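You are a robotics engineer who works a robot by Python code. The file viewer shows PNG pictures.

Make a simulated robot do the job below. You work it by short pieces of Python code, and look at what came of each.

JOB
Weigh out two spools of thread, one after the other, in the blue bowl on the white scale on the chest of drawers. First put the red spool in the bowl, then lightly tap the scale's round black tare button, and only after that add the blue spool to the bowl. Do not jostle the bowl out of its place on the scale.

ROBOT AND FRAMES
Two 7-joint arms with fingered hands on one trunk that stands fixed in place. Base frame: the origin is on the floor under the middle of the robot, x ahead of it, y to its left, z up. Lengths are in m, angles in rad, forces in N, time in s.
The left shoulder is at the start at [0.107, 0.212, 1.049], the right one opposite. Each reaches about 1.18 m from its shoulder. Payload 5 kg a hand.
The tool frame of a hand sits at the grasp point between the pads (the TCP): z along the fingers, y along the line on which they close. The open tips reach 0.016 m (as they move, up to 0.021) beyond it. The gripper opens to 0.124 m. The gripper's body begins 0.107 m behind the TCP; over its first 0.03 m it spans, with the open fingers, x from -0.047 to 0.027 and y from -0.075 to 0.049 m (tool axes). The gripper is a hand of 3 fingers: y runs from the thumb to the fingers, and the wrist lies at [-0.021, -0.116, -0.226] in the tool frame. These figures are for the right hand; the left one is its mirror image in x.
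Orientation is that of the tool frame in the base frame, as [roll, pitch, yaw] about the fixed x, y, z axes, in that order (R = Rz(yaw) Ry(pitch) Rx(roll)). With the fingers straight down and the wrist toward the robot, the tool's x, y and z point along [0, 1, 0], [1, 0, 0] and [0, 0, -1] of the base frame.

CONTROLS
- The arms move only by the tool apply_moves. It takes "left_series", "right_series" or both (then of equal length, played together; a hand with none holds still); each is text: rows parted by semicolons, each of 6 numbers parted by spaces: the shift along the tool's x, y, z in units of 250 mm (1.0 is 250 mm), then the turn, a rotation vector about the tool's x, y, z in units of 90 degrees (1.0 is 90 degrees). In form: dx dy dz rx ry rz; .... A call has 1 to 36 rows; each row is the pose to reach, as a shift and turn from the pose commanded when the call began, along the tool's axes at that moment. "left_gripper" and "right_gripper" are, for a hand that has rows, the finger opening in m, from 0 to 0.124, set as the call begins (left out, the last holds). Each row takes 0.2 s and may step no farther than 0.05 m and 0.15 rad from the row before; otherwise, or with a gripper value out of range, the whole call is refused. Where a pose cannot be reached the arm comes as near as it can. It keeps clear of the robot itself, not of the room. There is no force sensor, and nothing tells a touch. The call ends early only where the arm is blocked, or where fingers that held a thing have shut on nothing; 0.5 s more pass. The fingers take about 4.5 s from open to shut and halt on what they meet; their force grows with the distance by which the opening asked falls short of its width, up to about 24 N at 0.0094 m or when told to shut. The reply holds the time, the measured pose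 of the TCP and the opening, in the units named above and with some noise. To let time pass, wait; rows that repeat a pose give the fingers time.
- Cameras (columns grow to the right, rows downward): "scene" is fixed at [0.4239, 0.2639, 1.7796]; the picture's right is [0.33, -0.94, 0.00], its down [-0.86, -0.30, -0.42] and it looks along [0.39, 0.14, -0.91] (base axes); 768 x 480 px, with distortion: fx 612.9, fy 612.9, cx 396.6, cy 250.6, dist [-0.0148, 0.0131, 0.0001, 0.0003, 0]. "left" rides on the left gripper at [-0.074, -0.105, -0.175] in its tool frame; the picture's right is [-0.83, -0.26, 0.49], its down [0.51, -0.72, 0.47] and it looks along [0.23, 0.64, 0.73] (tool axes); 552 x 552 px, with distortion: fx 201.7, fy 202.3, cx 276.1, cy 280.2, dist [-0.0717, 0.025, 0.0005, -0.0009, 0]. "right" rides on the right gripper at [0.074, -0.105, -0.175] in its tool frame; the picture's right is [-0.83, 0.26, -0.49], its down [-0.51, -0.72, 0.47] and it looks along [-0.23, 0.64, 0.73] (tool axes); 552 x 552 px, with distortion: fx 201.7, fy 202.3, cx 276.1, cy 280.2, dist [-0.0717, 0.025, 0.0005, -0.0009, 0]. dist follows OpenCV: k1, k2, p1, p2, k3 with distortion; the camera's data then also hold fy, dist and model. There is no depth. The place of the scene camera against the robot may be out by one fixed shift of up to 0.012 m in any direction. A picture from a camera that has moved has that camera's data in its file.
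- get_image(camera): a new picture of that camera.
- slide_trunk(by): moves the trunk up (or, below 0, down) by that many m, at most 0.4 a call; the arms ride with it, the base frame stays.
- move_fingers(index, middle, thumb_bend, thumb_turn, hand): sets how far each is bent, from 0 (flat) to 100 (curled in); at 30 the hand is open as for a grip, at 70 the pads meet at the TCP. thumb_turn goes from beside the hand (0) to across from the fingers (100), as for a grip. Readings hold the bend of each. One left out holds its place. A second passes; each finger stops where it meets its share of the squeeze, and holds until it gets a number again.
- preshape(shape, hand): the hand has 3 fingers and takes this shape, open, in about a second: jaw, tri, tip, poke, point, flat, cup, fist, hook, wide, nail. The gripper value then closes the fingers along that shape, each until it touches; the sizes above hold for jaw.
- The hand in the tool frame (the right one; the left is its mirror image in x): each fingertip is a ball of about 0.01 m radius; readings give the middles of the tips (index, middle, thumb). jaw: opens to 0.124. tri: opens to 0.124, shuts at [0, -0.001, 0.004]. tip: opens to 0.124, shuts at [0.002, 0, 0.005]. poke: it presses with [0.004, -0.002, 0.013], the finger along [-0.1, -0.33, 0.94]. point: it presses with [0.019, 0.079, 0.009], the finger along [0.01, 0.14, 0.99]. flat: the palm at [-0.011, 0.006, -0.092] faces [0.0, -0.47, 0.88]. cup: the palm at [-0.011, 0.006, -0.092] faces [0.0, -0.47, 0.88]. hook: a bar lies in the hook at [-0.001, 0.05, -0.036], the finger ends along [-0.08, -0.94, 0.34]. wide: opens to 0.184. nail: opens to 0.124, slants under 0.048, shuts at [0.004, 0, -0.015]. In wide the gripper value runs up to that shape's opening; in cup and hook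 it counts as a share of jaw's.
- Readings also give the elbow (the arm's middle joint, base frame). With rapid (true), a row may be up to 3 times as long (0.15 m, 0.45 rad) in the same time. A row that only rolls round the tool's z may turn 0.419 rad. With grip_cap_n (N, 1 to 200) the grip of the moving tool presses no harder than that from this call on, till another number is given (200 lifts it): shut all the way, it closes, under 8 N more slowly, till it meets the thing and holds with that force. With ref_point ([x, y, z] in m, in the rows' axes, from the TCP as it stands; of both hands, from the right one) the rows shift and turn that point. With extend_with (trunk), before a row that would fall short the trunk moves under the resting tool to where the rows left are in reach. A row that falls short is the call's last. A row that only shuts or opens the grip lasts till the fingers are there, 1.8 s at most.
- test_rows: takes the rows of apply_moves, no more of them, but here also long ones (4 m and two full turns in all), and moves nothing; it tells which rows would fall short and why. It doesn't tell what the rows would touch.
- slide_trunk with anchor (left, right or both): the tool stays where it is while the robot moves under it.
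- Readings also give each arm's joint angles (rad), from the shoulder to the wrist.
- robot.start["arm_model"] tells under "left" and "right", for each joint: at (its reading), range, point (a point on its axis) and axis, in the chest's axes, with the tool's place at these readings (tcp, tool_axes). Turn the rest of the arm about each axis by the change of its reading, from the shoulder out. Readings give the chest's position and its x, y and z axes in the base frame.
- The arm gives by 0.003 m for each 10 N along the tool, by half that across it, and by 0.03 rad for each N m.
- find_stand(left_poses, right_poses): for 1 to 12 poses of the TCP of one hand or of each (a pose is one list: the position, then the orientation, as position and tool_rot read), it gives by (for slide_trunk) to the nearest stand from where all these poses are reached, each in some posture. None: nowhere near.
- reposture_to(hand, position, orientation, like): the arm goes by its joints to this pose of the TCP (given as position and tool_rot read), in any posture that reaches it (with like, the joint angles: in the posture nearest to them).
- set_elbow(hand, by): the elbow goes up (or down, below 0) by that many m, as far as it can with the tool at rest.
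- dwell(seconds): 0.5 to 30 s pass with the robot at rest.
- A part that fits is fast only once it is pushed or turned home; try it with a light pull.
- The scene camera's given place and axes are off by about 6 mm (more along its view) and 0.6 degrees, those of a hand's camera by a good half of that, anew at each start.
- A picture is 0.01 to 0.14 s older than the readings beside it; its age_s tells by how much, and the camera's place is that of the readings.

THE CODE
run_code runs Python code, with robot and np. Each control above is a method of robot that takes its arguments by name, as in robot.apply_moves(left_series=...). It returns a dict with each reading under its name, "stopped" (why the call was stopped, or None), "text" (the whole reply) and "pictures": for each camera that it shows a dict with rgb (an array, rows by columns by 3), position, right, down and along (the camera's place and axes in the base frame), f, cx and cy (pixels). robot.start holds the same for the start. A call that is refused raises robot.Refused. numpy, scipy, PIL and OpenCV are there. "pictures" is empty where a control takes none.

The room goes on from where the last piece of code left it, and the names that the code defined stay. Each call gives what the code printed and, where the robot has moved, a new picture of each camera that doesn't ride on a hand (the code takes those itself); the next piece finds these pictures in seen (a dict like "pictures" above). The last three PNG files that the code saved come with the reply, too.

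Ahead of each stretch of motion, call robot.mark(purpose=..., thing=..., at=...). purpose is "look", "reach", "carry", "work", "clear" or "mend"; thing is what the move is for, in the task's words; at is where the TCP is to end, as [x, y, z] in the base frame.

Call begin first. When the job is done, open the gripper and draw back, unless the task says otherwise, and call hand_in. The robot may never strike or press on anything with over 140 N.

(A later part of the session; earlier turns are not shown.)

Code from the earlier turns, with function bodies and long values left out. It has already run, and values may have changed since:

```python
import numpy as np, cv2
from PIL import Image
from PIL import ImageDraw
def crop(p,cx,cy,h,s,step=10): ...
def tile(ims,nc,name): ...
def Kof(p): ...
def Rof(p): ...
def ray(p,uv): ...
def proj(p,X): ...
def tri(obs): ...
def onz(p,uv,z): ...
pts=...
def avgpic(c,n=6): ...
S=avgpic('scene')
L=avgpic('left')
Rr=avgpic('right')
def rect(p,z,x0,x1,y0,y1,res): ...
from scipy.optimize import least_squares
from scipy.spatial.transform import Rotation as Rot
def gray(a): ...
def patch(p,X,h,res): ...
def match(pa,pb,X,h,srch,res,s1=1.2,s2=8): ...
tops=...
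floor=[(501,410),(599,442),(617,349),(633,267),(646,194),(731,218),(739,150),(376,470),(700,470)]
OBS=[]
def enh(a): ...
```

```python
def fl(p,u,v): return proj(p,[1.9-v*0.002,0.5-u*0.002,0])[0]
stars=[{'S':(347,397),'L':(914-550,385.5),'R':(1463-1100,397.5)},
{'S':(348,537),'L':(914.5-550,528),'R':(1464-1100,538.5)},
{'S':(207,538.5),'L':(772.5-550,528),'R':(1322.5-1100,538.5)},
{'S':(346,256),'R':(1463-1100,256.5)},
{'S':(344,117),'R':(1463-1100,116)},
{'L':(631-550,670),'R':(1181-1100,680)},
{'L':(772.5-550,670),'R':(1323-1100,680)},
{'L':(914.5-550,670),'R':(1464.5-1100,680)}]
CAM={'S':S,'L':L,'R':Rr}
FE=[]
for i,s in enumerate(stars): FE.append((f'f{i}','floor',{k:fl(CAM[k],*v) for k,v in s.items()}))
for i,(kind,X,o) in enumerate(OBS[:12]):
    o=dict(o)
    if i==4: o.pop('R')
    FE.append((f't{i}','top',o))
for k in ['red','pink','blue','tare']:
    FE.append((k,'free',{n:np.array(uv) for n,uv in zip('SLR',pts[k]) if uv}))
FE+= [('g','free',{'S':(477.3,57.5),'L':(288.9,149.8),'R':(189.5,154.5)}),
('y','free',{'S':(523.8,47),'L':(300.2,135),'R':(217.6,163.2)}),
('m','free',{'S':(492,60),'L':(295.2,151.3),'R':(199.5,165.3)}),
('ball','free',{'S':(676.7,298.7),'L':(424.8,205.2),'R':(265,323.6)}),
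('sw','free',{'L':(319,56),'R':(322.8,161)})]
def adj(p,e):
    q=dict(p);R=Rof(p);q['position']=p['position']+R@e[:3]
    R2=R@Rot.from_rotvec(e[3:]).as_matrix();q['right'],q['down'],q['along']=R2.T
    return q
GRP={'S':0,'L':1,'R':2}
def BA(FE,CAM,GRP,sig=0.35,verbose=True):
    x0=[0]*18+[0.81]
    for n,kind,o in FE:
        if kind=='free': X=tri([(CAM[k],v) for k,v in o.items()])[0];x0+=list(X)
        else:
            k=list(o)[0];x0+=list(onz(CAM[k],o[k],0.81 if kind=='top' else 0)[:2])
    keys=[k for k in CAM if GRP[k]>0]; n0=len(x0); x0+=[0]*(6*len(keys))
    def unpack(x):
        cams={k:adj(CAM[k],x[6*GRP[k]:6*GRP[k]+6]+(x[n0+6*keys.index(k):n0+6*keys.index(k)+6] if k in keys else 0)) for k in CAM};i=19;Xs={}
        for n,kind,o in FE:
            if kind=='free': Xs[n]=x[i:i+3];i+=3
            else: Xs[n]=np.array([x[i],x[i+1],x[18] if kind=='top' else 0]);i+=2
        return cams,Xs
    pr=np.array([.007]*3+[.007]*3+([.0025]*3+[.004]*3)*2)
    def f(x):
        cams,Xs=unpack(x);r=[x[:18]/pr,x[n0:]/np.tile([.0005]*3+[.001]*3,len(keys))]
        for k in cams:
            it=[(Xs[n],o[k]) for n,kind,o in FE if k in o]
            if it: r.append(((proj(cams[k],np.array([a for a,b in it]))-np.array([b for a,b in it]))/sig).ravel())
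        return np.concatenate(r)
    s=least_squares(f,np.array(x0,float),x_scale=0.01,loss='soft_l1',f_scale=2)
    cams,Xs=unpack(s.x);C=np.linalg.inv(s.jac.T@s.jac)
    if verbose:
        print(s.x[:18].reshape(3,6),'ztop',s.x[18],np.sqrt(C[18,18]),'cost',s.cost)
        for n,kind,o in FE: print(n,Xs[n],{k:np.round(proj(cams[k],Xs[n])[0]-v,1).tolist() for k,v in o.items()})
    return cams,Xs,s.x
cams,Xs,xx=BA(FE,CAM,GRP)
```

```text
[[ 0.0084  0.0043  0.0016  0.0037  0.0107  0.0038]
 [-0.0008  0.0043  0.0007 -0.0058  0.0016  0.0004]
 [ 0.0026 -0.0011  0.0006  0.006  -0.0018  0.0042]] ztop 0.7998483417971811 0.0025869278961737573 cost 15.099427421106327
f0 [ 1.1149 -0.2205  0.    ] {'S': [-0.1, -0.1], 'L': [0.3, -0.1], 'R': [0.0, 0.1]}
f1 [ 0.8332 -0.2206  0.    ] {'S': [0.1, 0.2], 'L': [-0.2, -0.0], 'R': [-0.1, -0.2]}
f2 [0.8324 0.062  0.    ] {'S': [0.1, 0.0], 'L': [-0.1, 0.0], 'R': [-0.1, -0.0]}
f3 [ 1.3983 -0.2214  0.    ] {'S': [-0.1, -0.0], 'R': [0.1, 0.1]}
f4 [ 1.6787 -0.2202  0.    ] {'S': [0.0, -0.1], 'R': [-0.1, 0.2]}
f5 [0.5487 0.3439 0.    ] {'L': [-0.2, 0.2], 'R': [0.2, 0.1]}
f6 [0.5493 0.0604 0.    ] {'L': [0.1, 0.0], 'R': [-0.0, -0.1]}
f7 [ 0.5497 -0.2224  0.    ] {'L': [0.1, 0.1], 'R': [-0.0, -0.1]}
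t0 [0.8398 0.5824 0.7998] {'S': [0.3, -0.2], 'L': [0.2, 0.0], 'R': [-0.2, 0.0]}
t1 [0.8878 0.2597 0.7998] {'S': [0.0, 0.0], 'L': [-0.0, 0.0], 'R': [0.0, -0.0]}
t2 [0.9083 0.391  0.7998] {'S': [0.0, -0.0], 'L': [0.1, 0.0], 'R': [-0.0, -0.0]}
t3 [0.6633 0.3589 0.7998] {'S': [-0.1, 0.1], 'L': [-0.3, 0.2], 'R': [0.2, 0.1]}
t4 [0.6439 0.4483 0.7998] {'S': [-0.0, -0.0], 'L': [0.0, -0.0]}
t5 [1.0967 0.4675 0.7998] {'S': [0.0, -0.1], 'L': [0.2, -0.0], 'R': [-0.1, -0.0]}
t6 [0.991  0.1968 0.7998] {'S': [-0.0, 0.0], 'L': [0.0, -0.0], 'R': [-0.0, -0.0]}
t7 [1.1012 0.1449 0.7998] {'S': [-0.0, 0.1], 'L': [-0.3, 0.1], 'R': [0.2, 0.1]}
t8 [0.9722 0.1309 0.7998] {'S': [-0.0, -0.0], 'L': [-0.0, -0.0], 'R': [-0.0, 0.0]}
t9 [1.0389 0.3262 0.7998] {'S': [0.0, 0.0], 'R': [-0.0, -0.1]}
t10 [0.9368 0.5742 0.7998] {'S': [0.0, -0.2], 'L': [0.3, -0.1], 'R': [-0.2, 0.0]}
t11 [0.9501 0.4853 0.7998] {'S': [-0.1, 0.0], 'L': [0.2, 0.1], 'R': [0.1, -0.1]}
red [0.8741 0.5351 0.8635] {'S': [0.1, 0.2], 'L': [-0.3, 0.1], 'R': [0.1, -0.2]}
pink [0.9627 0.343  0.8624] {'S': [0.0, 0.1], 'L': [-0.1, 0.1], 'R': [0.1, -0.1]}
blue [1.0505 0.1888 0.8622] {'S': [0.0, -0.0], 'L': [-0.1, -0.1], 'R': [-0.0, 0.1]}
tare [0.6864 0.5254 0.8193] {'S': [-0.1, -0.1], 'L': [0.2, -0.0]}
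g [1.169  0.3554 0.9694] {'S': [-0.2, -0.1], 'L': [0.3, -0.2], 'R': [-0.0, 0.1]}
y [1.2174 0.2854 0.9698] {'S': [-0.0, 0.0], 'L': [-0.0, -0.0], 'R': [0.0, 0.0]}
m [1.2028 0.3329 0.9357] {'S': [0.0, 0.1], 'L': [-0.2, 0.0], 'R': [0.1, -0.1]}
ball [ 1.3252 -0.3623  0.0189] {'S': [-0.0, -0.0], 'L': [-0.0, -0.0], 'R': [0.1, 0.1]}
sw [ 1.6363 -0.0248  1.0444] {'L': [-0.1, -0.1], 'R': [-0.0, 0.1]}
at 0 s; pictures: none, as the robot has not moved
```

```python
Sc,Lc,Rc=cams['S'],cams['L'],cams['R']
def s2(u,v): return (160+u/5-.5,205+v/5-.5)
def l2(u,v): return (240+(u-800)/8-.5,245+v/8-.5)
rimS=[s2(*a) for a in [(160,300),(185,215),(250,148),(355,120),(450,145),(505,195),(524,265),(325,452),(230,425),(180,370),(440,408),(500,340)]]
rimL=[l2(*a) for a in [(931,350),(945,290),(1110,184),(1170,210),(1200,280),(1040,463),(970,440),(1120,425),(1170,360)]]
def fitc(obs,x0):
    def f(x): return np.concatenate([[np.linalg.norm(onz(p,uv,x[2])[:2]-x[:2])-x[3] for uv in l] for p,l in obs])
    s=least_squares(f,x0);return s.x,np.round(s.fun*1000,1)
print('rim',*fitc([(Sc,rimS),(Lc,rimL)],[.72,.65,.86,.06]))
botS=[s2(*a) for a in [(286,335),(310,280),(380,251),(435,270),(457,320),(430,385),(360,411),(305,388)]]
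botL=[l2(*a) for a in [(1047,380),(1070,320),(1125,294),(1160,310),(1085,428),(1055,412)]]
print('bot',*fitc([(Sc,botS),(Lc,botL)],[.72,.65,.82,.03]))
for uv in [(196,455),(626,246.5),(116,222),(460,84)]: print(uv,onz(Sc,uv,0.8))
for uv in [s2(68,250),s2(485,44),s2(738,530),s2(295,760)]: print('scale',onz(Sc,uv,0.819))
print('red dia',np.linalg.norm(onz(Sc,(314.6,205),0.85)-onz(Sc,(329.3,203),0.85)),np.linalg.norm(onz(Sc,(316.6,216),0.81)-onz(Sc,(331,214),0.81)))
print('blue dia',np.linalg.norm(onz(Sc,(534.3,175.5),0.85)-onz(Sc,(548.2,179.5),0.85)))
AM=robot.start['arm_model']
st=robot.start
def Rt(r,h='left'): return Rot.from_euler('xyz',r[h+'_tool_rot']).as_matrix()
def Rdown(yaw,tilt=0):
    return Rot.from_euler('z',yaw,degrees=True).as_matrix()@Rot.from_euler('y',-tilt,degrees=True).as_matrix()@np.array([[0,1,0],[1,0,0],[0,0,-1.]])
def rows(p0,R0,poses):
    out=[]
    for p,R in poses:
        d=R0.T@(np.array(p)-p0)/0.25;w=Rot.from_matrix(R0.T@R).as_rotvec()/(np.pi/2)
        out.append(' '.join(f'{v:.5f}' for v in [*d,*w]))
    return '; '.join(out)
p0=np.array(st['left_position']);R0=Rt(st)
for yaw in (-15,0,15):
    R=Rdown(yaw)
    ps=[([.874,.535,.93],R),([.874,.535,.845],R),([.874,.535,.93],R),([.73,.66,.94],R),([.73,.66,.87],R),([.73,.66,.94],R),([.686,.525,.9],R),([.686,.525,.83],R),([.686,.525,.93],R),([1.05,.189,.93],Rdown(yaw-10)),([1.05,.189,.845],Rdown(yaw-10))]
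    print(yaw,robot.test_rows(left_series=rows(p0,R0,ps))['text'])
```

```text
rim [0.7211 0.6382 0.864  0.0589] [-0.8 -0.5  0.5 -0.7 -1.1  0.3  0.6  0.9 -0.3 -1.5 -0.9 -1.   0.2  2.
 -0.1 -0.   1.6  2.2 -0.9  0.9 -1.5]
bot [0.7204 0.6372 0.8252 0.0294] [-1.3 -0.6 -0.5  0.  -0.2  0.7  0.2 -0.5 -0.   1.1  0.4 -1.   0.6  1.1]
(196, 455) [0.4318 0.5715 0.8   ]
(626, 246.5) [0.9945 0.0111 0.8   ]
(116, 222) [0.7457 0.8868 0.8   ]
(460, 84) [1.247  0.3906 0.8   ]
scale [0.7156 0.7502 0.819 ]
scale [0.8353 0.648  0.819 ]
scale [0.6961 0.4945 0.819 ]
scale [0.5787 0.5988 0.819 ]
red dia 0.025477377567271076 0.025822298722145573
blue dia 0.02519793844211456
-15 left hand would fall short: row 10, 11 (row 10: joint 2 at its end (1 is at the shoulder); short by 0.032 m and 0.017 rad; another posture of the arm reaches the last pose; with extend_with the robot looks for a place from which the rows are in reach)
left fingertips at the last pose, as now bent (base frame): [[1.111, 0.15, 0.842], [1.122, 0.173, 0.841], [0.985, 0.219, 0.844]]
0 left hand would fall short: row 10, 11 (row 10: joint 2 at its end (1 is at the shoulder); short by 0.031 m and 0.017 rad; another posture of the arm reaches the last pose; with extend_with the robot looks for a place from which the rows are in reach)
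left fingertips at the last pose, as now bent (base frame): [[1.119, 0.167, 0.842], [1.123, 0.192, 0.841], [0.98, 0.201, 0.844]]
15 left hand would fall short: row 10, 11 (row 10: joint 2 at its end (1 is at the shoulder); short by 0.039 m and 0.017 rad; another posture of the arm reaches the last pose; with extend_with the robot looks for a place from which the rows are in reach)
left fingertips at the last pose, as now bent (base frame): [[1.122, 0.186, 0.842], [1.12, 0.211, 0.841], [0.979, 0.182, 0.844]]
at 0 s; pictures: scene
```

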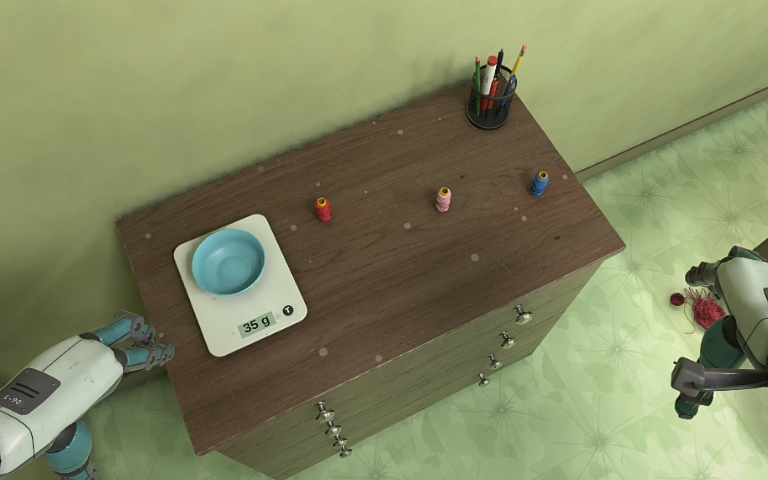

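```python
R=Rdown(0)
base=[([.874,.535,.93],R),([.874,.535,.845],R),([.874,.535,.93],R),([.72,.64,.94],R),([.72,.64,.87],R),([.72,.64,.94],R),([.686,.525,.9],R),([.686,.525,.83],R),([.686,.525,.93],R)]
for yaw,tilt in [(-45,0),(-60,0),(-10,10),(-25,10),(-25,20),(-40,15),(0,20)]:
    Rb=Rdown(yaw,tilt)
    print(yaw,tilt,robot.test_rows(left_series=rows(p0,R0,base+[([1.05,.189,.92],Rb),([1.05,.189,.845],Rb)]))['text'].split('\n')[0])
pr=np.array(st['right_position']);Rr0=Rt(st,'right')
for yaw,tilt in [(0,0),(20,0),(35,0),(20,15),(35,15)]:
    Rb=Rdown(yaw,tilt);Rw=Rdown(55,tilt)
    print('R',yaw,tilt,robot.test_rows(right_series=rows(pr,Rr0,[([1.05,.189,.92],Rb),([1.05,.189,.845],Rb),([1.05,.189,.94],Rb),([.73,.63,.94],Rw),([.73,.63,.87],Rw)]))['text'].split('\n')[0])
eul=lambda R:list(Rot.from_matrix(R).as_euler('xyz'))
print(robot.find_stand(left_poses=[[.874,.535,.845]+eul(R),[.72,.64,.87]+eul(R),[.686,.525,.83]+eul(R),[1.05,.189,.845]+eul(Rdown(-10)),[1.05,.189,.93]+eul(Rdown(-10))])['text'])
def FK(q,r,h='left'):
    m=AM[h];T=np.eye(4);ptsj=[]
    for i in range(7):
        a=np.array(m['axis'][i]);a=a/np.linalg.norm(a);c=np.array(m['point'][i])
        ptsj.append(T[:3,:3]@c+T[:3,3])
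        Ri=Rot.from_rotvec(a*(q[i]-m['at'][i])).as_matrix();Ti=np.eye(4);Ti[:3,:3]=Ri;Ti[:3,3]=c-Ri@c;T=T@Ti
    C=np.array(r['chest axes']).T;c0=np.array(r['chest position'])
    return c0+C@(T[:3,:3]@m['tcp']+T[:3,3]),C@T[:3,:3]@np.array(m['tool_axes']).T,np.array([c0+C@p for p in ptsj])
print(FK(st['left_joint angles'],st))
def IK(p,R,q0,h='left',ez=None,r=st):
    lo,hi=np.array(AM[h]['range']).T
    def f(q):
        P_,R_,J=FK(q,r,h)
        return np.concatenate([(P_-p)*100,Rot.from_matrix(R_.T@R).as_rotvec()*30,(q-q0)*0.02,[0 if ez is None else (J[3,2]-ez)*5]])
    s=least_squares(f,np.clip(q0,lo+.01,hi-.01),bounds=(lo,hi));return s.x,np.linalg.norm(s.fun[:3])/100,FK(s.x,r,h)[2][3]
for ez in (0.9,0.97,1.05,1.12,1.2):
    print(ez,*IK(np.array([1.05,.189,.86]),Rdown(-10),np.array(st['left_joint angles']),ez=ez))
```

```text
-45 0 left hand would fall short: row 10, 11 (row 10: joint 2 at its end (1 is at the shoulder); short by 0.046 m and 0.07 rad; another posture of the arm reaches the last pose; with extend_with the robot looks for a place from which the rows are in reach)
-60 0 left hand would fall short: row 10, 11 (row 10: joint 2 at its end (1 is at the shoulder); short by 0.065 m and 0.14 rad; another posture of the arm reaches the last pose; with extend_with the robot looks for a place from which the rows are in reach)
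-10 10 every row is in reach
-25 10 every row is in reach
-25 20 every row is in reach
-40 15 every row is in reach
0 20 every row is in reach
R 0 0 right hand would fall short: row 4, 5 (row 4: joint 2 at its end (1 is at the shoulder); short by 0.203 m and 0.349 rad; no clear posture reaches the last pose from here; it does with the tool turned by [0.436, -0.297, 0.0] rad about the base axes; with extend_with the robot looks for a place from which the rows are in reach)
R 20 0 right hand would fall short: row 4, 5 (row 4: joint 2 at its end (1 is at the shoulder); short by 0.197 m and 0.227 rad; no clear posture reaches the last pose from here; it does with the tool turned by [0.436, -0.297, 0.0] rad about the base axes; with extend_with the robot looks for a place from which the rows are in reach)
R 35 0 right hand would fall short: row 1, 2, 3, 4, 5 (row 1: joint 7 at its end (1 is at the shoulder); short by 0.028 m and 0.035 rad; no clear posture reaches the last pose from here; it does with the tool turned by [0.436, -0.297, 0.0] rad about the base axes; with extend_with the robot looks for a place from which the rows are in reach)
R 20 15 right hand would fall short: row 4, 5 (row 4: joint 2 at its end (1 is at the shoulder); short by 0.071 m and 0.07 rad; no clear posture reaches the last pose from here; it does with the tool turned by [0.262, 0.035, 0.052] rad about the base axes; with extend_with the robot looks for a place from which the rows are in reach)
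R 35 15 right hand would fall short: row 4, 5 (row 4: joint 2 at its end (1 is at the shoulder); short by 0.068 m and 0.052 rad; no clear posture reaches the last pose from here; it does with the tool turned by [0.262, 0.035, 0.052] rad about the base axes; with extend_with the robot looks for a place from which the rows are in reach)
by: -0.1
(array([0.4381, 0.5457, 1.1462]), array([[ 0.0008,  1.    , -0.0006],
       [ 1.    , -0.0007,  0.0003],
       [ 0.0003, -0.0006, -1.    ]]), array([[0.1061, 0.127 , 1.0491],
       [0.1061, 0.2108, 1.0491],
       [0.1049, 0.3522, 1.0242],
       [0.1199, 0.6875, 0.9966],
       [0.1905, 0.6717, 1.1232],
       [0.3225, 0.5671, 1.3717],
       [0.3556, 0.5671, 1.3278]]))
0.9 [-0.8849  2.5656  1.6017  1.1293  1.2988 -0.9895  0.4558] 0.013592407629464733 [0.5267 0.4413 1.0598]
0.97 [-0.878   2.5656  1.5886  1.1291  1.307  -0.9839  0.4575] 0.013572051656249022 [0.5267 0.4413 1.0622]
1.05 [-0.8702  2.5656  1.5736  1.129   1.3165 -0.9773  0.4596] 0.013572480361419694 [0.5266 0.4413 1.065 ]
1.12 [-0.8633  2.5656  1.5605  1.129   1.3247 -0.9716  0.4613] 0.013593751338819966 [0.5265 0.4413 1.0674]
1.2 [-0.8555  2.5656  1.5456  1.1292  1.334  -0.9649  0.4634] 0.013641675600811635 [0.5264 0.4413 1.0701]
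at 0 s; pictures: scene
```

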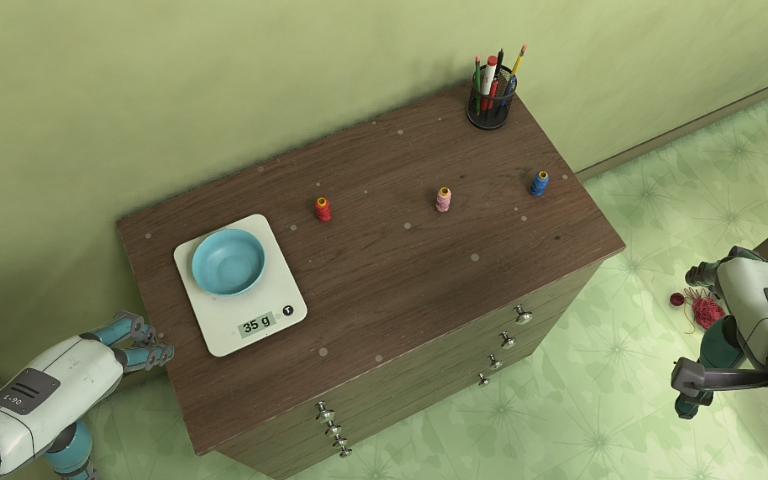

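```python
q0=np.array(st['left_joint angles'])
for ez in (1.0,1.05,1.1):
    qa,e,el=IK(np.array([.874,.531,.94]),Rdown(0),np.array([2.0,.8,-1.3,1.4,1.4,-1.1,.4]),ez=ez)
    print(ez,qa,e,el)
    for t in np.linspace(0,1,9):
        P_,R_,J=FK(q0+(qa-q0)*t,st);print('  ',round(t,2),P_,R_[:,2],J[3])
    for tgt,Rg in [([.72,.64,.87],Rdown(0)),([.686,.525,.83],Rdown(0)),([1.05,.189,.845],Rdown(-10)),([1.05,.189,.93],Rdown(-10))]:
        print('   ->',tgt,*IK(np.array(tgt),Rg,qa,ez=ez))
for yaw,tilt in [(-10,4),(-10,6),(-10,8),(0,7),(-20,7)]:
    Rb=Rdown(yaw,tilt)
    print(yaw,tilt,robot.test_rows(left_series=rows(p0,R0,base+[([1.05,.185,.90],Rb),([1.05,.185,.845],Rb)]))['text'].split('\n')[0])
```

```text
1.0 [ 1.947   1.0786 -0.8836  1.4185  1.2043 -1.3437  0.2353] 7.22624557855414e-08 [0.3527 0.6194 1.0001]
   0.0 [0.4381 0.5457 1.1462] [-0.0006  0.0003 -1.    ] [0.1199 0.6875 0.9966]
   0.12 [0.4898 0.5615 1.1225] [ 0.0068 -0.0927 -0.9956] [0.1384 0.684  0.9769]
   0.25 [0.5456 0.571  1.0943] [ 0.0097 -0.1649 -0.9862] [0.1626 0.679  0.9608]
   0.38 [0.6043 0.5728 1.0634] [ 0.0078 -0.2122 -0.9772] [0.1915 0.6724 0.9498]
   0.5 [0.6639 0.5671 1.0319] [ 0.0022 -0.2318 -0.9727] [0.2237 0.6642 0.945 ]
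   0.62 [0.7224 0.556  1.0017] [-0.0048 -0.2216 -0.9751] [0.2576 0.6545 0.9474]
   0.75 [0.7778 0.543  0.9749] [-0.0096 -0.1798 -0.9836] [0.2917 0.6437 0.9574]
   0.88 [0.8286 0.533  0.9535] [-0.0089 -0.1057 -0.9943] [0.3239 0.6318 0.975 ]
   1.0 [0.874 0.531 0.94 ] [ 0.  0. -1.] [0.3527 0.6194 1.0001]
   -> [0.72, 0.64, 0.87] [ 1.1647  1.4352 -0.2883  1.6637  1.3823 -1.1566  0.1424] 7.8652063776346e-07 [0.1721 0.6835 1.0001]
   -> [0.686, 0.525, 0.83] [ 0.8803  1.4581 -0.1214  1.9605  1.238  -1.1105  0.4502] 1.4019067348457943e-06 [0.1533 0.6857 1.0001]
   -> [1.05, 0.189, 0.845] [ 2.0927  0.4953 -1.2162  1.0409  1.1019 -1.1403  0.3533] 1.2228308597833033e-07 [0.5404 0.4087 1.    ]
   -> [1.05, 0.189, 0.93] [ 2.0761  0.4188 -0.9207  1.0075  0.9402 -1.3417  0.2563] 2.0046247043526082e-07 [0.5526 0.3794 1.    ]
1.05 [ 2.1896  1.1383 -1.2546  1.4184  1.3379 -1.2169  0.2761] 2.8026732088694207e-08 [0.3378 0.631  1.05  ]
   0.0 [0.4381 0.5457 1.1462] [-0.0006  0.0003 -1.    ] [0.1199 0.6875 0.9966]
   0.12 [0.4956 0.5526 1.1215] [ 0.     -0.1004 -0.9949] [0.1415 0.6844 0.9805]
   0.25 [0.5565 0.5527 1.0933] [-0.0037 -0.1782 -0.9839] [0.1681 0.6798 0.969 ]
   0.38 [0.6187 0.5457 1.063 ] [-0.0108 -0.2286 -0.9734] [0.1984 0.6738 0.9636]
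   0.5 [0.6799 0.5336 1.0321] [-0.019  -0.2484 -0.9684] [0.2306 0.6666 0.9654]
   0.62 [0.7377 0.5201 1.0022] [-0.025  -0.2358 -0.9714] [0.2627 0.6583 0.9751]
   0.75 [0.7901 0.511  0.975 ] [-0.0252 -0.1899 -0.9814] [0.2926 0.6493 0.9928]
   0.88 [0.8359 0.5126 0.9531] [-0.017  -0.1107 -0.9937] [0.3183 0.64   1.0181]
   1.0 [0.874 0.531 0.94 ] [-0.  0. -1.] [0.3378 0.631  1.05  ]
   -> [0.72, 0.64, 0.87] [ 2.1099  1.5231 -1.344   1.6637  1.4769 -1.0347  0.1619] 5.957357148535074e-08 [0.1643 0.6871 1.05  ]
   -> [0.686, 0.525, 0.83] [ 2.2096  1.5525 -1.5322  1.9604  1.2881 -0.9982  0.4912] 1.8262979909634672e-07 [0.1506 0.6885 1.0494]
   -> [1.05, 0.189, 0.845] [ 2.2309  0.5207 -1.5109  1.0409  1.2978 -1.0161  0.4081] 1.3405005744661864e-07 [0.5389 0.4179 1.05  ]
   -> [1.05, 0.189, 0.93] [ 2.2095  0.483  -1.2399  1.0074  1.1734 -1.2136  0.3317] 1.6185923766198855e-07 [0.5457 0.4031 1.05  ]
1.1 [ 2.4734  1.1517 -1.66    1.4184  1.4673 -1.0919  0.2993] 8.854292840642433e-08 [0.3276 0.6334 1.0999]
   0.0 [0.4381 0.5457 1.1462] [-0.0006  0.0003 -1.    ] [0.1199 0.6875 0.9966]
   0.12 [0.5016 0.5437 1.119 ] [-0.0065 -0.112  -0.9937] [0.1452 0.6842 0.9816]
   0.25 [0.5677 0.5331 1.0893] [-0.018  -0.1985 -0.9799] [0.1757 0.6794 0.9728]
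   0.38 [0.6337 0.5152 1.0585] [-0.0324 -0.2533 -0.9668] [0.2093 0.673  0.9721]
   0.5 [0.6965 0.4941 1.0275] [-0.0454 -0.2732 -0.9608] [0.2433 0.6654 0.9805]
   0.62 [0.7535 0.4768 0.9975] [-0.0518 -0.2571 -0.965 ] [0.2748 0.6571 0.9984]
   0.75 [0.8031 0.4717 0.9702] [-0.0469 -0.205  -0.9776] [0.301  0.6486 1.0252]
   0.88 [0.8439 0.4875 0.9493] [-0.029  -0.1183 -0.9925] [0.3193 0.6405 1.0597]
   1.0 [0.874 0.531 0.94 ] [-0.  0. -1.] [0.3276 0.6334 1.0999]
   -> [0.72, 0.64, 0.87] [ 2.9671  1.5118 -2.245   1.6634  1.5158 -0.9862  0.1661] 5.965432824517067e-05 [0.1627 0.6868 1.07  ]
   -> [0.686, 0.525, 0.83] [ 2.9671  1.5459 -2.3022  1.9602  1.2958 -0.9809  0.4972] 9.352540311628755e-05 [0.1507 0.6884 1.0571]
   -> [1.05, 0.189, 0.845] [ 2.3703  0.5102 -1.804   1.0409  1.5005 -0.8867  0.4356] 1.4895285458818285e-07 [0.5377 0.4141 1.1   ]
   -> [1.05, 0.189, 0.93] [ 2.3488  0.5052 -1.5449  1.0074  1.3895 -1.0846  0.3738] 1.4827665761076766e-07 [0.5391 0.4111 1.1   ]
-10 4 left hand would fall short: row 10, 11 (row 10: joint 2 at its end (1 is at the shoulder); short by 0.014 m and 0.0 rad; another posture of the arm reaches the last pose; with extend_with the robot looks for a place from which the rows are in reach)
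-10 6 left hand would fall short: row 10, 11 (row 10: joint 2 at its end (1 is at the shoulder); short by 0.006 m and 0.0 rad; another posture of the arm reaches the last pose; with extend_with the robot looks for a place from which the rows are in reach)
-10 8 every row is in reach
0 7 left hand would fall short: row 10, 11 (row 10: joint 2 at its end (1 is at the shoulder); short by 0.01 m and 0.0 rad; another posture of the arm reaches the last pose; with extend_with the robot looks for a place from which the rows are in reach)
-20 7 every row is in reach
at 0 s; pictures: scene
```

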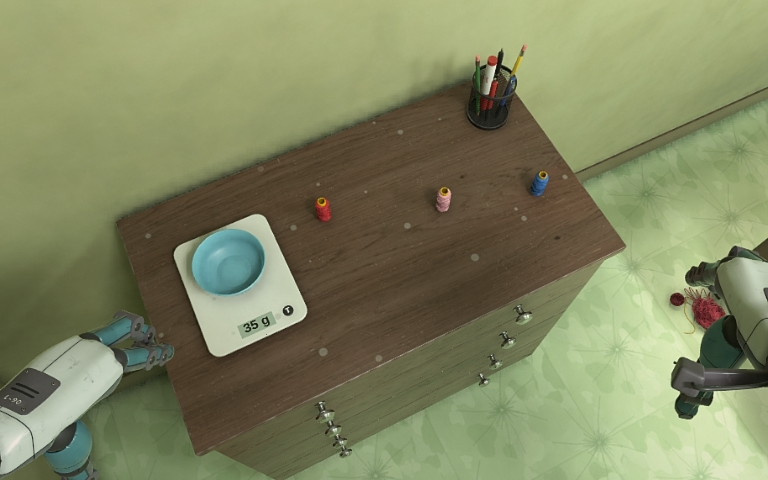

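```python
robot.mark(purpose="reach",thing="red spool",at=[0.874,0.531,0.848])
tgt=np.array([.873,.531,.925])
qa,e,el=IK(tgt,Rdown(0),np.array([2.1,1.1,-1.2,1.4,1.3,-1.2,.3]),ez=1.04)
r=robot.reposture_to(hand="left",position=[float(v) for v in tgt],orientation=[float(v) for v in eul(Rdown(0))],like=[float(v) for v in qa])
print(r['text'])
L1=avgpic('left',4);r1=r
Image.fromarray(L1['rgb']).resize((1104,1104),Image.LANCZOS).save('a.png')
```

```text
clock: 5.4
left_position: [0.873, 0.5305, 0.9252]
left_tool_rot: [-3.141, 0.003, 1.568]
left_finger_gap: 0.1239
left_shape: jaw
left_bend: [30.0, 30.0, 30.0, 97.0]
left_fingertips: [[-0.009, 0.0703, 0.0038], [0.0161, 0.0718, 0.0054], [0.0004, -0.0715, 0.002]]
left_joint angles: [2.091, 1.136, -1.147, 1.433, 1.3, -1.229, 0.274]
left_elbow: [0.3414, 0.6335, 1.0303]
right_position: [0.6988, 0.0117, 1.1635]
right_tool_rot: [3.142, 0.0, 1.57]
right_finger_gap: 0.1236
right_shape: jaw
right_bend: [30.0, 30.0, 30.0, 97.0]
right_fingertips: [[0.0088, 0.0716, 0.0042], [-0.0154, 0.0719, 0.005], [-0.0005, -0.0714, 0.0021]]
right_joint angles: [2.459, 0.445, -1.075, 1.833, -1.88, 1.944, -1.909]
right_elbow: [0.5374, -0.3896, 1.1629]
trunk travel left (down, up): [-0.238, 0.326]
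chest position: [0.0902, -0.001, 1.0615]
chest axes: [[0.7882, 0.0, -0.6155], [0.0, 1.0, 0.0001], [0.6155, -0.0001, 0.7882]]
left pos sd [0. 0. 0.] [0. 0. 0.]
at 5 s; pictures: scene, a.png
```

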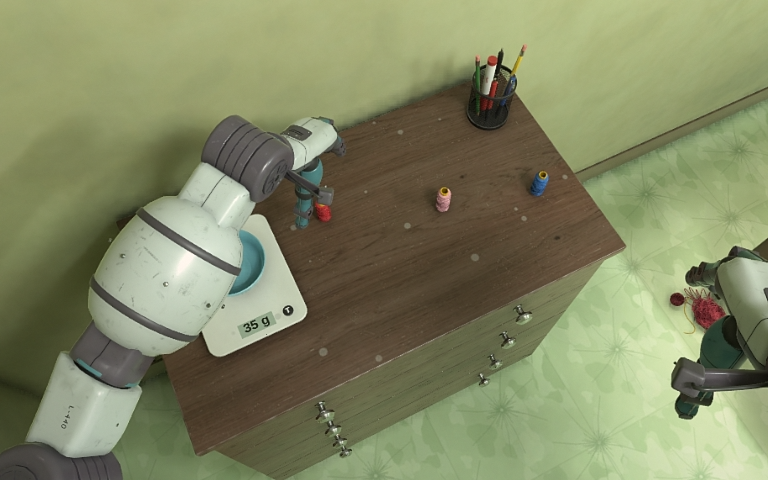

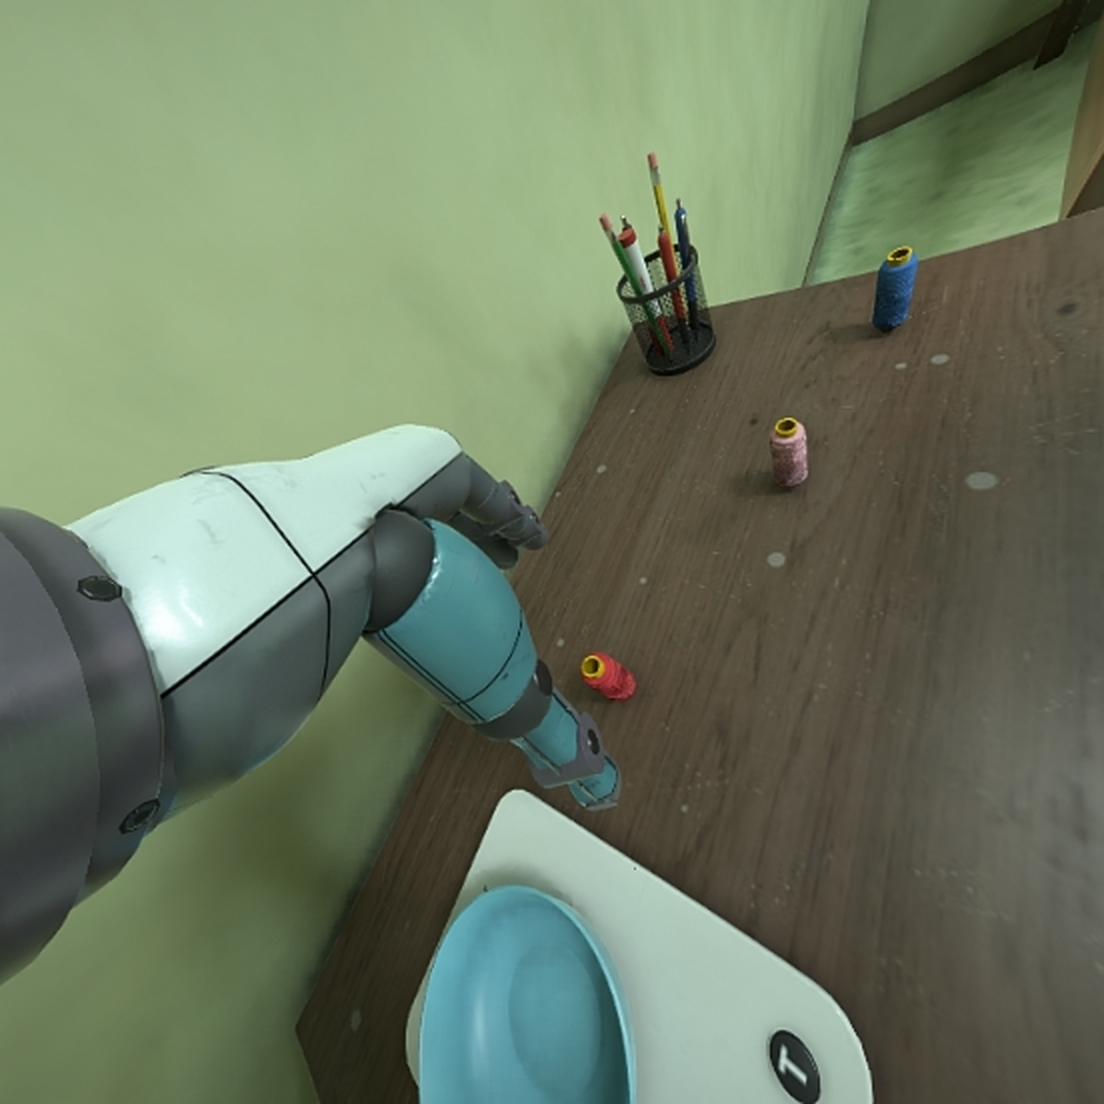

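```python
L1c=adj(L1,xx[6:12])
for n in ['red','pink','blue','tare','g','y','m']: print(n,proj(L1c,Xs[n]))
def addtops(key,pc,thr=0.75):
    for n,kind,o in FE:
        if kind=='top':
            uv=proj(pc,Xs[n])[0]
            if not(5<uv[0]<547 and 5<uv[1]<547) or (Xs[n]-pc['position'])@pc['along']<0: continue
            X=onz(Sc,o['S'],Xs[n][2])
            m,c,d=match(Sc,pc,X,0.015,0.01,0.001,1.5,10)
            print(n,round(float(c),2),d,m)
            if c>thr: o[key]=m
addtops('L1',L1c)
tile([crop(L1,303,338,20,10),crop(L1,394,226,20,10),crop(L1,447,144,25,8),crop(L1,397,532,25,8),crop(L1,320,100,33,6)],3,'a.png')
tile([crop(L1,265,495,60,8)],1,'b.png')
```

```text
red [[295.0762 333.2878]]
pink [[391.6958 213.5516]]
blue [[448.8922 127.4812]]
tare [[394.0496 531.0948]]
g [[301.6834 111.5441]]
y [[325.4218  80.645 ]]
m [[312.6064 119.4856]]
t0 0.0 None None
t1 0.99 [ 0.0007 -0.0023  0.    ] [490.2059 239.942 ]
t2 1.0 [ 0.0011 -0.0018  0.    ] [388.0273 279.385 ]
t5 0.99 [ 0.0027 -0.001   0.    ] [300.551  234.0997]
t6 0.99 [ 0.0012 -0.0025  0.    ] [469.3725 179.2157]
t7 0.0 None None
t8 0.36 [ 0.0023 -0.0009  0.    ] [530.6163 154.5427]
t9 0.94 [ 0.0023 -0.0018  0.    ] [376.5125 210.1294]
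t10 0.95 [ 0.0015 -0.0004  0.    ] [279.8321 320.79  ]
t11 0.99 [ 0.0014 -0.001   0.    ] [321.2973 289.7867]
at 5 s; pictures: a.png, b.png
```

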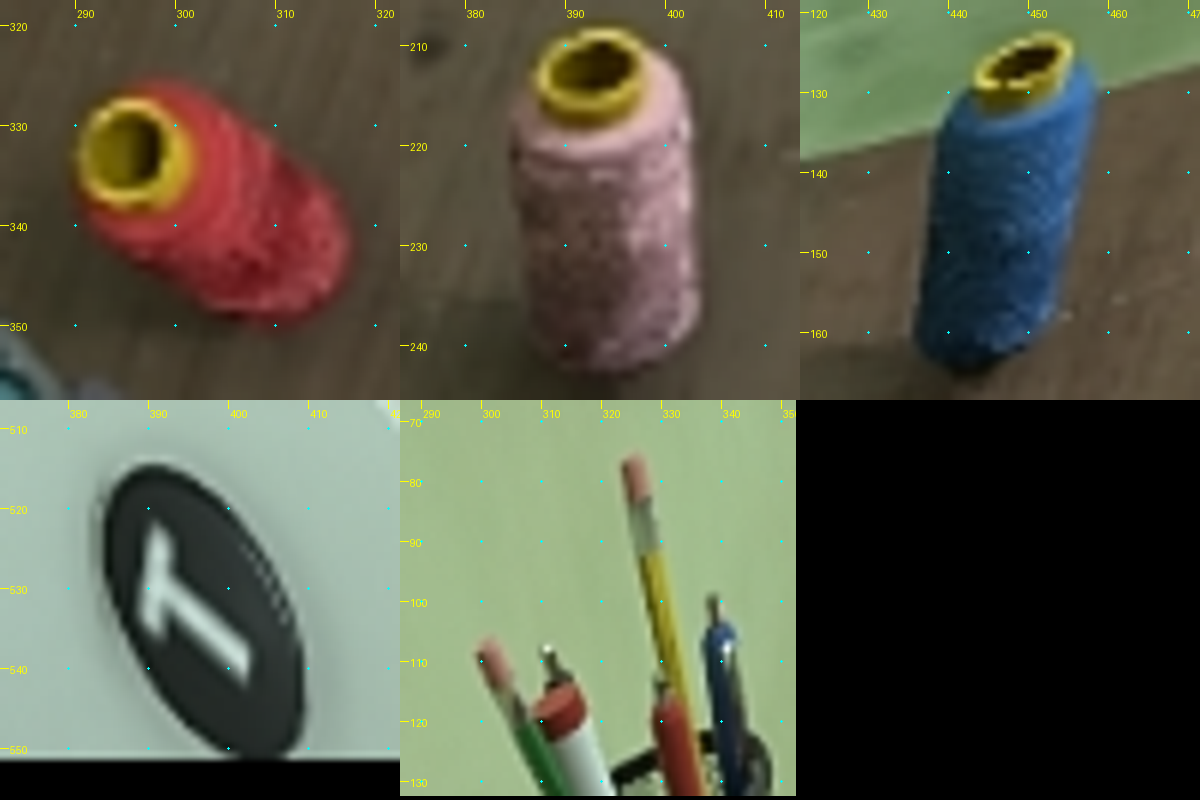

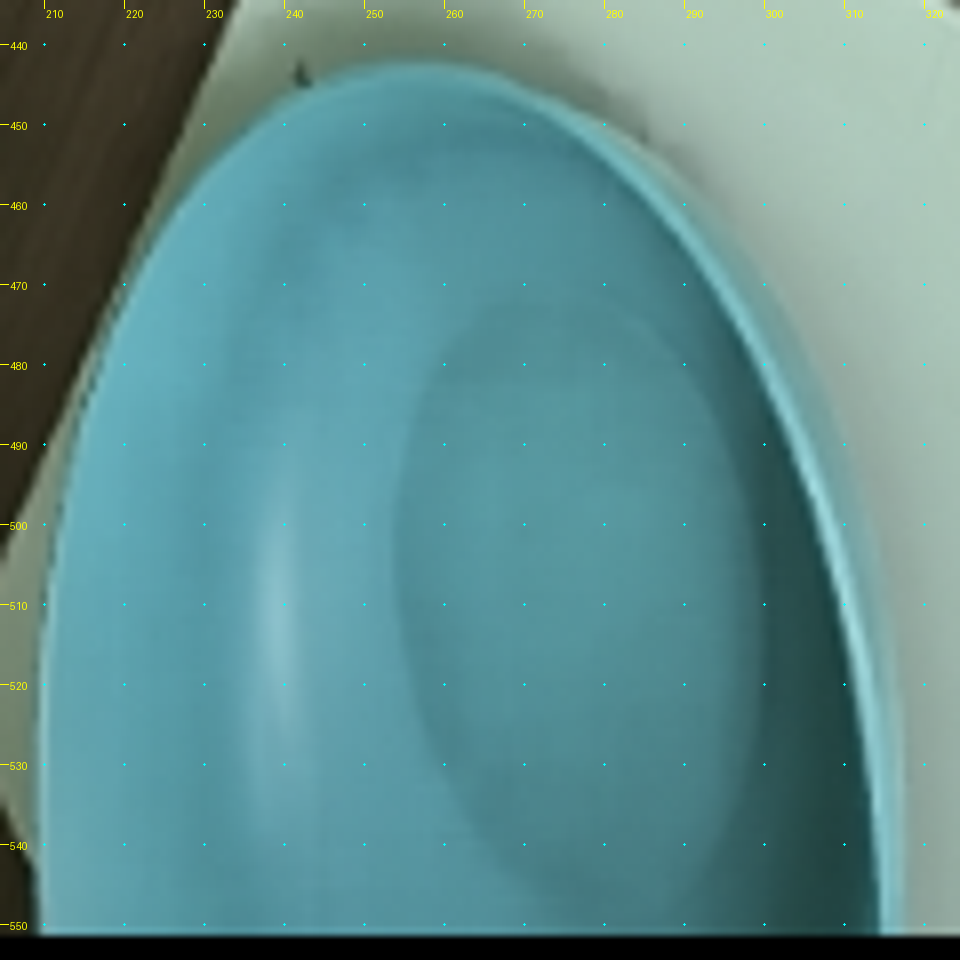

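```python
FD={n:o for n,k,o in FE}
FD['red']['L1']=(295.2,332.5);FD['pink']['L1']=(392.7,212.4);FD['blue']['L1']=(449.6,126.3);FD['tare']['L1']=(396.2,531.9)
FD['g']['L1']=(302,109.8);FD['y']['L1']=(325.7,79);FD['m']['L1']=(313,117.5)
CAM['L1']=L1;GRP['L1']=1
cams,Xs,xx=BA(FE,CAM,GRP)
Sc,Lc,Rc,L1c=[cams[k] for k in ['S','L','R','L1']]
def l3(u,v): return (205+u/8-.5,435+v/8-.5)
rimL1=[l3(*a) for a in [(39,760),(55,560),(110,325),(210,165),(310,90),(420,62),(520,88),(630,170),(750,325),(830,510),(880,730),(896,900)]]
botL1=[l3(*a) for a in [(393,560),(410,430),(470,325),(560,293),(650,325),(720,410),(765,600),(750,780),(710,880),(480,845),(420,720)]]
print('rim',*fitc([(Sc,rimS),(Lc,rimL),(L1c,rimL1)],[.72,.65,.86,.06]))
print('bot',*fitc([(Sc,botS),(Lc,botL),(L1c,botL1)],[.72,.65,.82,.03]))
def over(p,cx,cy,h,s,curves,step=10):
    im=crop(p,cx,cy,h,s,step);d=ImageDraw.Draw(im);x0,y0=int(cx-h),int(cy-h)
    for C in curves:
        uv=(proj(p,C)-[x0,y0]+.5)*s
        for u,v in uv: d.ellipse([u-1,v-1,u+1,v+1],fill=(255,0,255))
    return im
th=np.linspace(0,2*np.pi,36,endpoint=False)
def ball(p,X,rad):
    a=X-p['position'];a/=np.linalg.norm(a);u=np.cross(a,[0,0,1.]);u/=np.linalg.norm(u);v=np.cross(a,u)
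    return X+rad*(np.outer(np.cos(th),u)+np.outer(np.sin(th),v))
def circ(X,rad): return np.array(X)+rad*np.stack([np.cos(th),np.sin(th),0*th],1)
def tips(r,h='left'): return np.array(r[h+'_position'])+np.array(r[h+'_fingertips'])@Rt(r,h).T
rd=Xs['red']
tile([over(L1c,262,268,25,10,[ball(L1c,t,.01) for t in tips(r1)]),over(L1c,295,385,25,10,[ball(L1c,t,.01) for t in tips(r1)]),
over(L1c,303,338,25,10,[circ(rd,.0075),circ(rd-[0,0,.008],.0125),circ([rd[0],rd[1],xx[18]+.006],.0125)]),
over(Sc,150,345,31,8,[ball(Sc,t,.01) for t in tips(st)]),over(Sc,705,280,31,8,[ball(Sc,t,.01) for t in tips(st,'right')]),over(Sc,690,400,31,8,[ball(Sc,t,.01) for t in tips(st,'right')])],3,'a.png')
```

```text
[[ 0.008   0.0052  0.0014  0.0052  0.0122  0.0049]
 [-0.0009  0.0045  0.0018 -0.0038  0.0024  0.0011]
 [ 0.0029 -0.0007  0.0002  0.0064 -0.0001  0.0055]] ztop 0.8004418409859883 0.002161908799268131 cost 17.732602003571394
f0 [ 1.1165 -0.2227  0.    ] {'S': [-0.1, -0.1], 'L': [0.3, -0.1], 'R': [0.1, 0.1]}
f1 [ 0.8346 -0.2222  0.    ] {'S': [0.1, 0.2], 'L': [-0.2, 0.0], 'R': [-0.1, -0.2]}
f2 [0.8342 0.0606 0.    ] {'S': [0.1, 0.0], 'L': [-0.1, 0.0], 'R': [-0.1, -0.0]}
f3 [ 1.4004 -0.2242  0.    ] {'S': [-0.1, -0.0], 'R': [0.1, 0.1]}
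f4 [ 1.6815 -0.2236  0.    ] {'S': [0.0, -0.1], 'R': [-0.1, 0.3]}
f5 [0.5508 0.343  0.    ] {'L': [-0.1, 0.2], 'R': [0.2, 0.1]}
f6 [0.551  0.0595 0.    ] {'L': [0.1, 0.1], 'R': [-0.0, -0.1]}
f7 [ 0.5509 -0.2234  0.    ] {'L': [0.1, 0.1], 'R': [0.0, -0.1]}
t0 [0.8409 0.5813 0.8004] {'S': [0.3, -0.2], 'L': [0.2, 0.0], 'R': [-0.2, 0.0]}
t1 [0.8884 0.2586 0.8004] {'S': [-0.0, 0.0], 'L': [0.0, 0.0], 'R': [0.0, 0.0], 'L1': [-0.0, -0.0]}
t2 [0.9092 0.3898 0.8004] {'S': [0.0, -0.1], 'L': [0.1, 0.0], 'R': [-0.0, 0.0], 'L1': [-0.0, 0.0]}
t3 [0.664  0.3581 0.8004] {'S': [-0.1, 0.1], 'L': [-0.2, 0.1], 'R': [0.2, 0.0]}
t4 [0.6448 0.4475 0.8004] {'S': [-0.1, -0.0], 'L': [0.1, -0.1]}
t5 [1.098  0.4661 0.8004] {'S': [-0.0, -0.1], 'L': [0.1, 0.0], 'R': [-0.0, 0.0], 'L1': [0.1, 0.1]}
t6 [0.9916 0.1955 0.8004] {'S': [-0.0, 0.0], 'L': [0.0, -0.0], 'R': [-0.0, -0.0], 'L1': [-0.0, -0.0]}
t7 [1.102  0.1434 0.8004] {'S': [-0.0, 0.1], 'L': [-0.3, 0.1], 'R': [0.2, 0.1]}
t8 [0.9728 0.1296 0.8004] {'S': [-0.0, -0.0], 'L': [-0.0, -0.1], 'R': [-0.0, 0.1]}
t9 [1.0401 0.3249 0.8004] {'S': [-0.0, -0.1], 'R': [0.0, -0.1], 'L1': [0.2, 0.1]}
t10 [0.9381 0.5731 0.8004] {'S': [-0.0, -0.2], 'L': [0.2, -0.1], 'R': [-0.2, 0.0], 'L1': [0.1, -0.0]}
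t11 [0.9513 0.4841 0.8004] {'S': [-0.1, -0.1], 'L': [0.1, 0.0], 'R': [0.1, -0.1], 'L1': [0.1, 0.1]}
red [0.8752 0.5343 0.8638] {'S': [0.0, 0.2], 'L': [-0.4, 0.2], 'R': [0.1, -0.2], 'L1': [0.1, -0.0]}
pink [0.9632 0.3417 0.863 ] {'S': [0.0, 0.3], 'L': [-0.1, 0.1], 'R': [0.0, -0.0], 'L1': [-0.1, -0.1]}
blue [1.0513 0.1874 0.8623] {'S': [0.0, 0.0], 'L': [-0.1, 0.0], 'R': [-0.0, 0.2], 'L1': [-0.1, -0.1]}
tare [0.6873 0.5241 0.8201] {'S': [0.1, 0.0], 'L': [0.3, -0.1], 'L1': [-0.1, 0.0]}
g [1.1693 0.3537 0.9706] {'S': [-0.1, -0.1], 'L': [0.3, -0.2], 'R': [-0.0, 0.1], 'L1': [-0.0, 0.0]}
y [1.218  0.2838 0.9708] {'S': [-0.0, -0.0], 'L': [-0.0, -0.0], 'R': [0.0, 0.0], 'L1': [0.0, 0.0]}
m [1.2024 0.331  0.9377] {'S': [0.1, 0.2], 'L': [-0.2, -0.2], 'R': [0.1, -0.1], 'L1': [-0.0, 0.1]}
ball [ 1.3258 -0.3644  0.0209] {'S': [-0.0, -0.0], 'L': [-0.0, -0.0], 'R': [0.1, 0.1]}
sw [ 1.6362 -0.0272  1.0462] {'L': [-0.1, -0.1], 'R': [-0.1, 0.1]}
rim [0.7223 0.6369 0.8638 0.059 ] [-0.3  0.1  1.1 -0.4 -1.2 -0.1 -0.1  0.6 -0.3 -1.2 -1.6 -1.8  0.7  2.6
 -0.2 -0.5  0.8  2.  -0.7  0.4 -2.2 -0.6 -0.9 -0.1 -0.7 -0.6  0.2  0.1
 -0.2  0.6  1.2  1.6  1.7]
bot [0.7211 0.6358 0.8262 0.0293] [-1.2 -0.4 -0.1  0.2 -0.2  0.5 -0.  -0.7  0.1  1.2  0.3 -1.2  0.7  1.2
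  0.2 -0.1 -0.4 -0.9  0.2  0.9 -0.1 -0.1  0.4 -0.3 -0.1]
at 5 s; pictures: a.png
```

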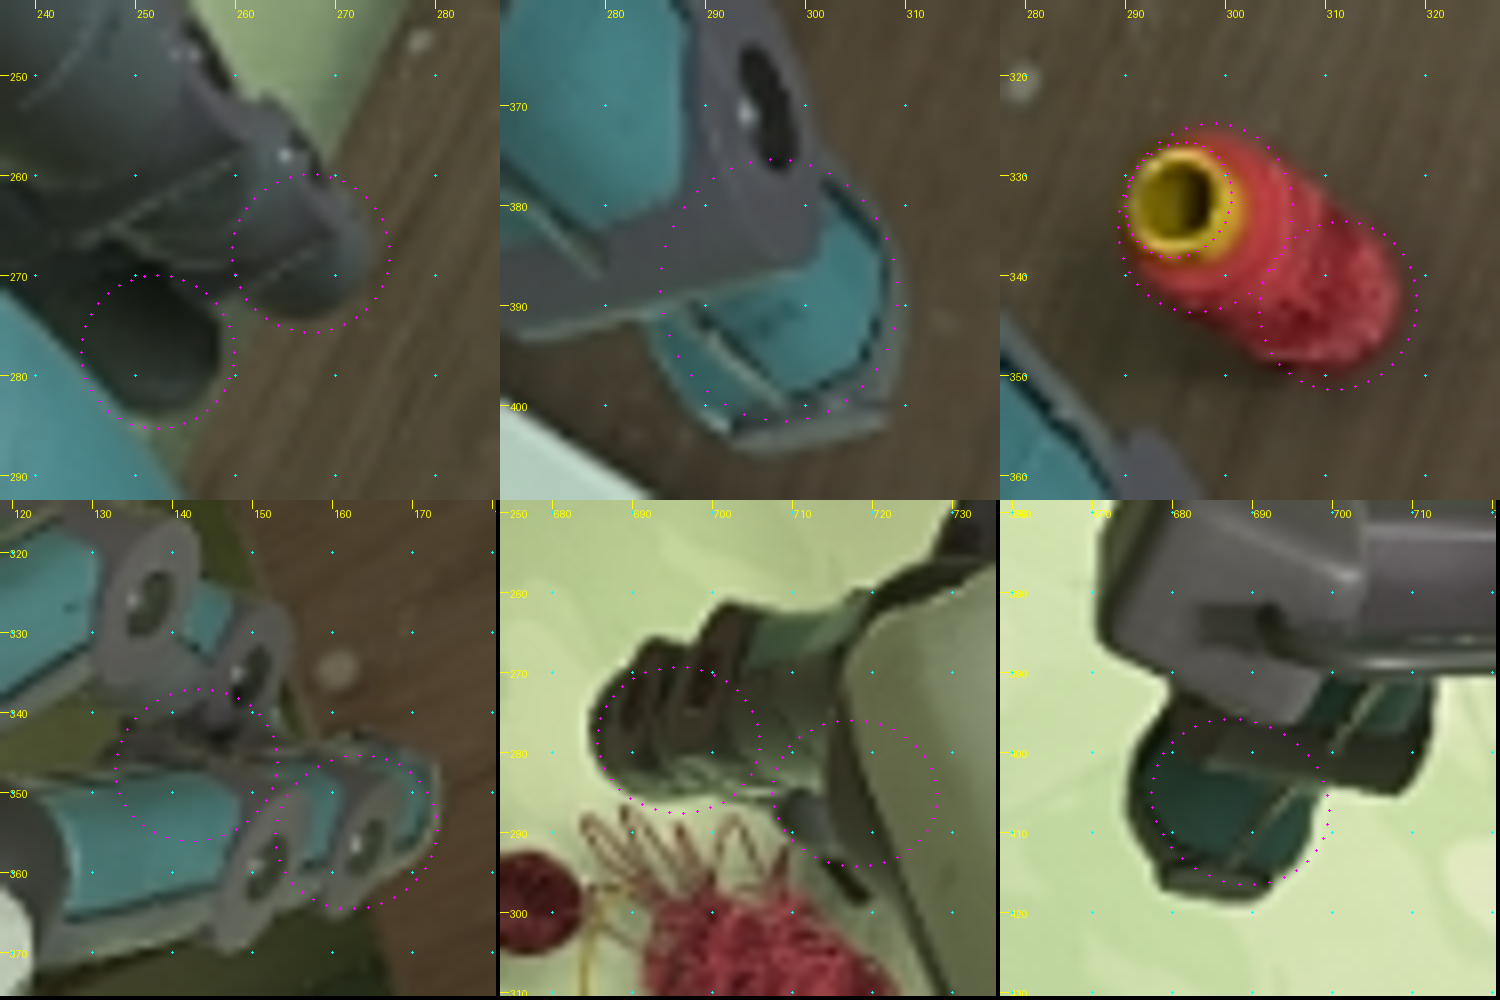

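```python
from scipy.spatial.transform import Slerp
cmd={'p':tgt.copy(),'R':Rdown(0)}
def ease(n): 
    t=np.arange(1,n+1)/n; return t*t*(3-2*t)
def line(p,R,n):
    sl=Slerp([0,1],Rot.from_matrix([cmd['R'],R]))
    return [(cmd['p']+(np.array(p)-cmd['p'])*s,sl(s).as_matrix()) for s in ease(n)]
def bez(ctrl,R,n):
    from math import comb
    C=np.array([cmd['p']]+[np.array(c) for c in ctrl]);m=len(C)-1
    u=np.linspace(0,1,400);B=sum(comb(m,i)*np.outer(u**i*(1-u)**(m-i),C[i]) for i in range(m+1))
    a=np.r_[0,np.cumsum(np.linalg.norm(np.diff(B,axis=0),axis=1))];a/=a[-1]
    sl=Slerp([0,1],Rot.from_matrix([cmd['R'],R]))
    return [(np.array([np.interp(s,a,B[:,k]) for k in range(3)]),sl(s).as_matrix()) for s in ease(n)]
def show(r):
    print('stopped',r['stopped'],'t',r['clock'],*[f"\n{k}: {r[k]}" for k in r if k.startswith('left')], '\nchest',r['chest position'])
def go(poses,**kw):
    r=robot.apply_moves(left_series=rows(cmd['p'],cmd['R'],poses),**kw)
    cmd['p'],cmd['R']=np.array(poses[-1][0]),poses[-1][1]
    show(r);print('cmd',cmd['p']);return r
r=go(line([.873,.531,.850],Rdown(0),9),left_gripper=0.05)
r2=r;L2=avgpic('left',3);L2c=adj(L2,xx[6:12])
def spoolc(X,h=.063): X=np.array(X);return [circ(X,.0075),circ(X-[0,0,.008],.012),circ(X-[0,0,h-.006],.012)]
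tile([over(L2c,285,315,60,8,[ball(L2c,t,.01) for t in tips(r)]+spoolc(Xs['red']))],1,'a.png')
```

```text
stopped None t 7.4 
left_position: [0.8728, 0.5309, 0.8496] 
left_tool_rot: [-3.141, 0.003, 1.568] 
left_finger_gap: 0.0484 
left_shape: jaw 
left_bend: [55.0, 54.0, 54.0, 100.0] 
left_fingertips: [[-0.0073, 0.0332, 0.0051], [0.0148, 0.0338, 0.0047], [-0.0002, -0.0342, 0.0036]] 
left_joint angles: [1.972, 1.154, -1.148, 1.457, 1.267, -1.115, 0.297] 
left_elbow: [0.3251, 0.6346, 1.0066] 
left joints allow a turn about the tool's z of: [1.745, -2.793] 
chest [0.0904, -0.0009, 1.0614]
cmd [0.873 0.531 0.85 ]
left pos sd [0. 0. 0.] [0. 0. 0.]
at 7 s; pictures: scene, a.png
```

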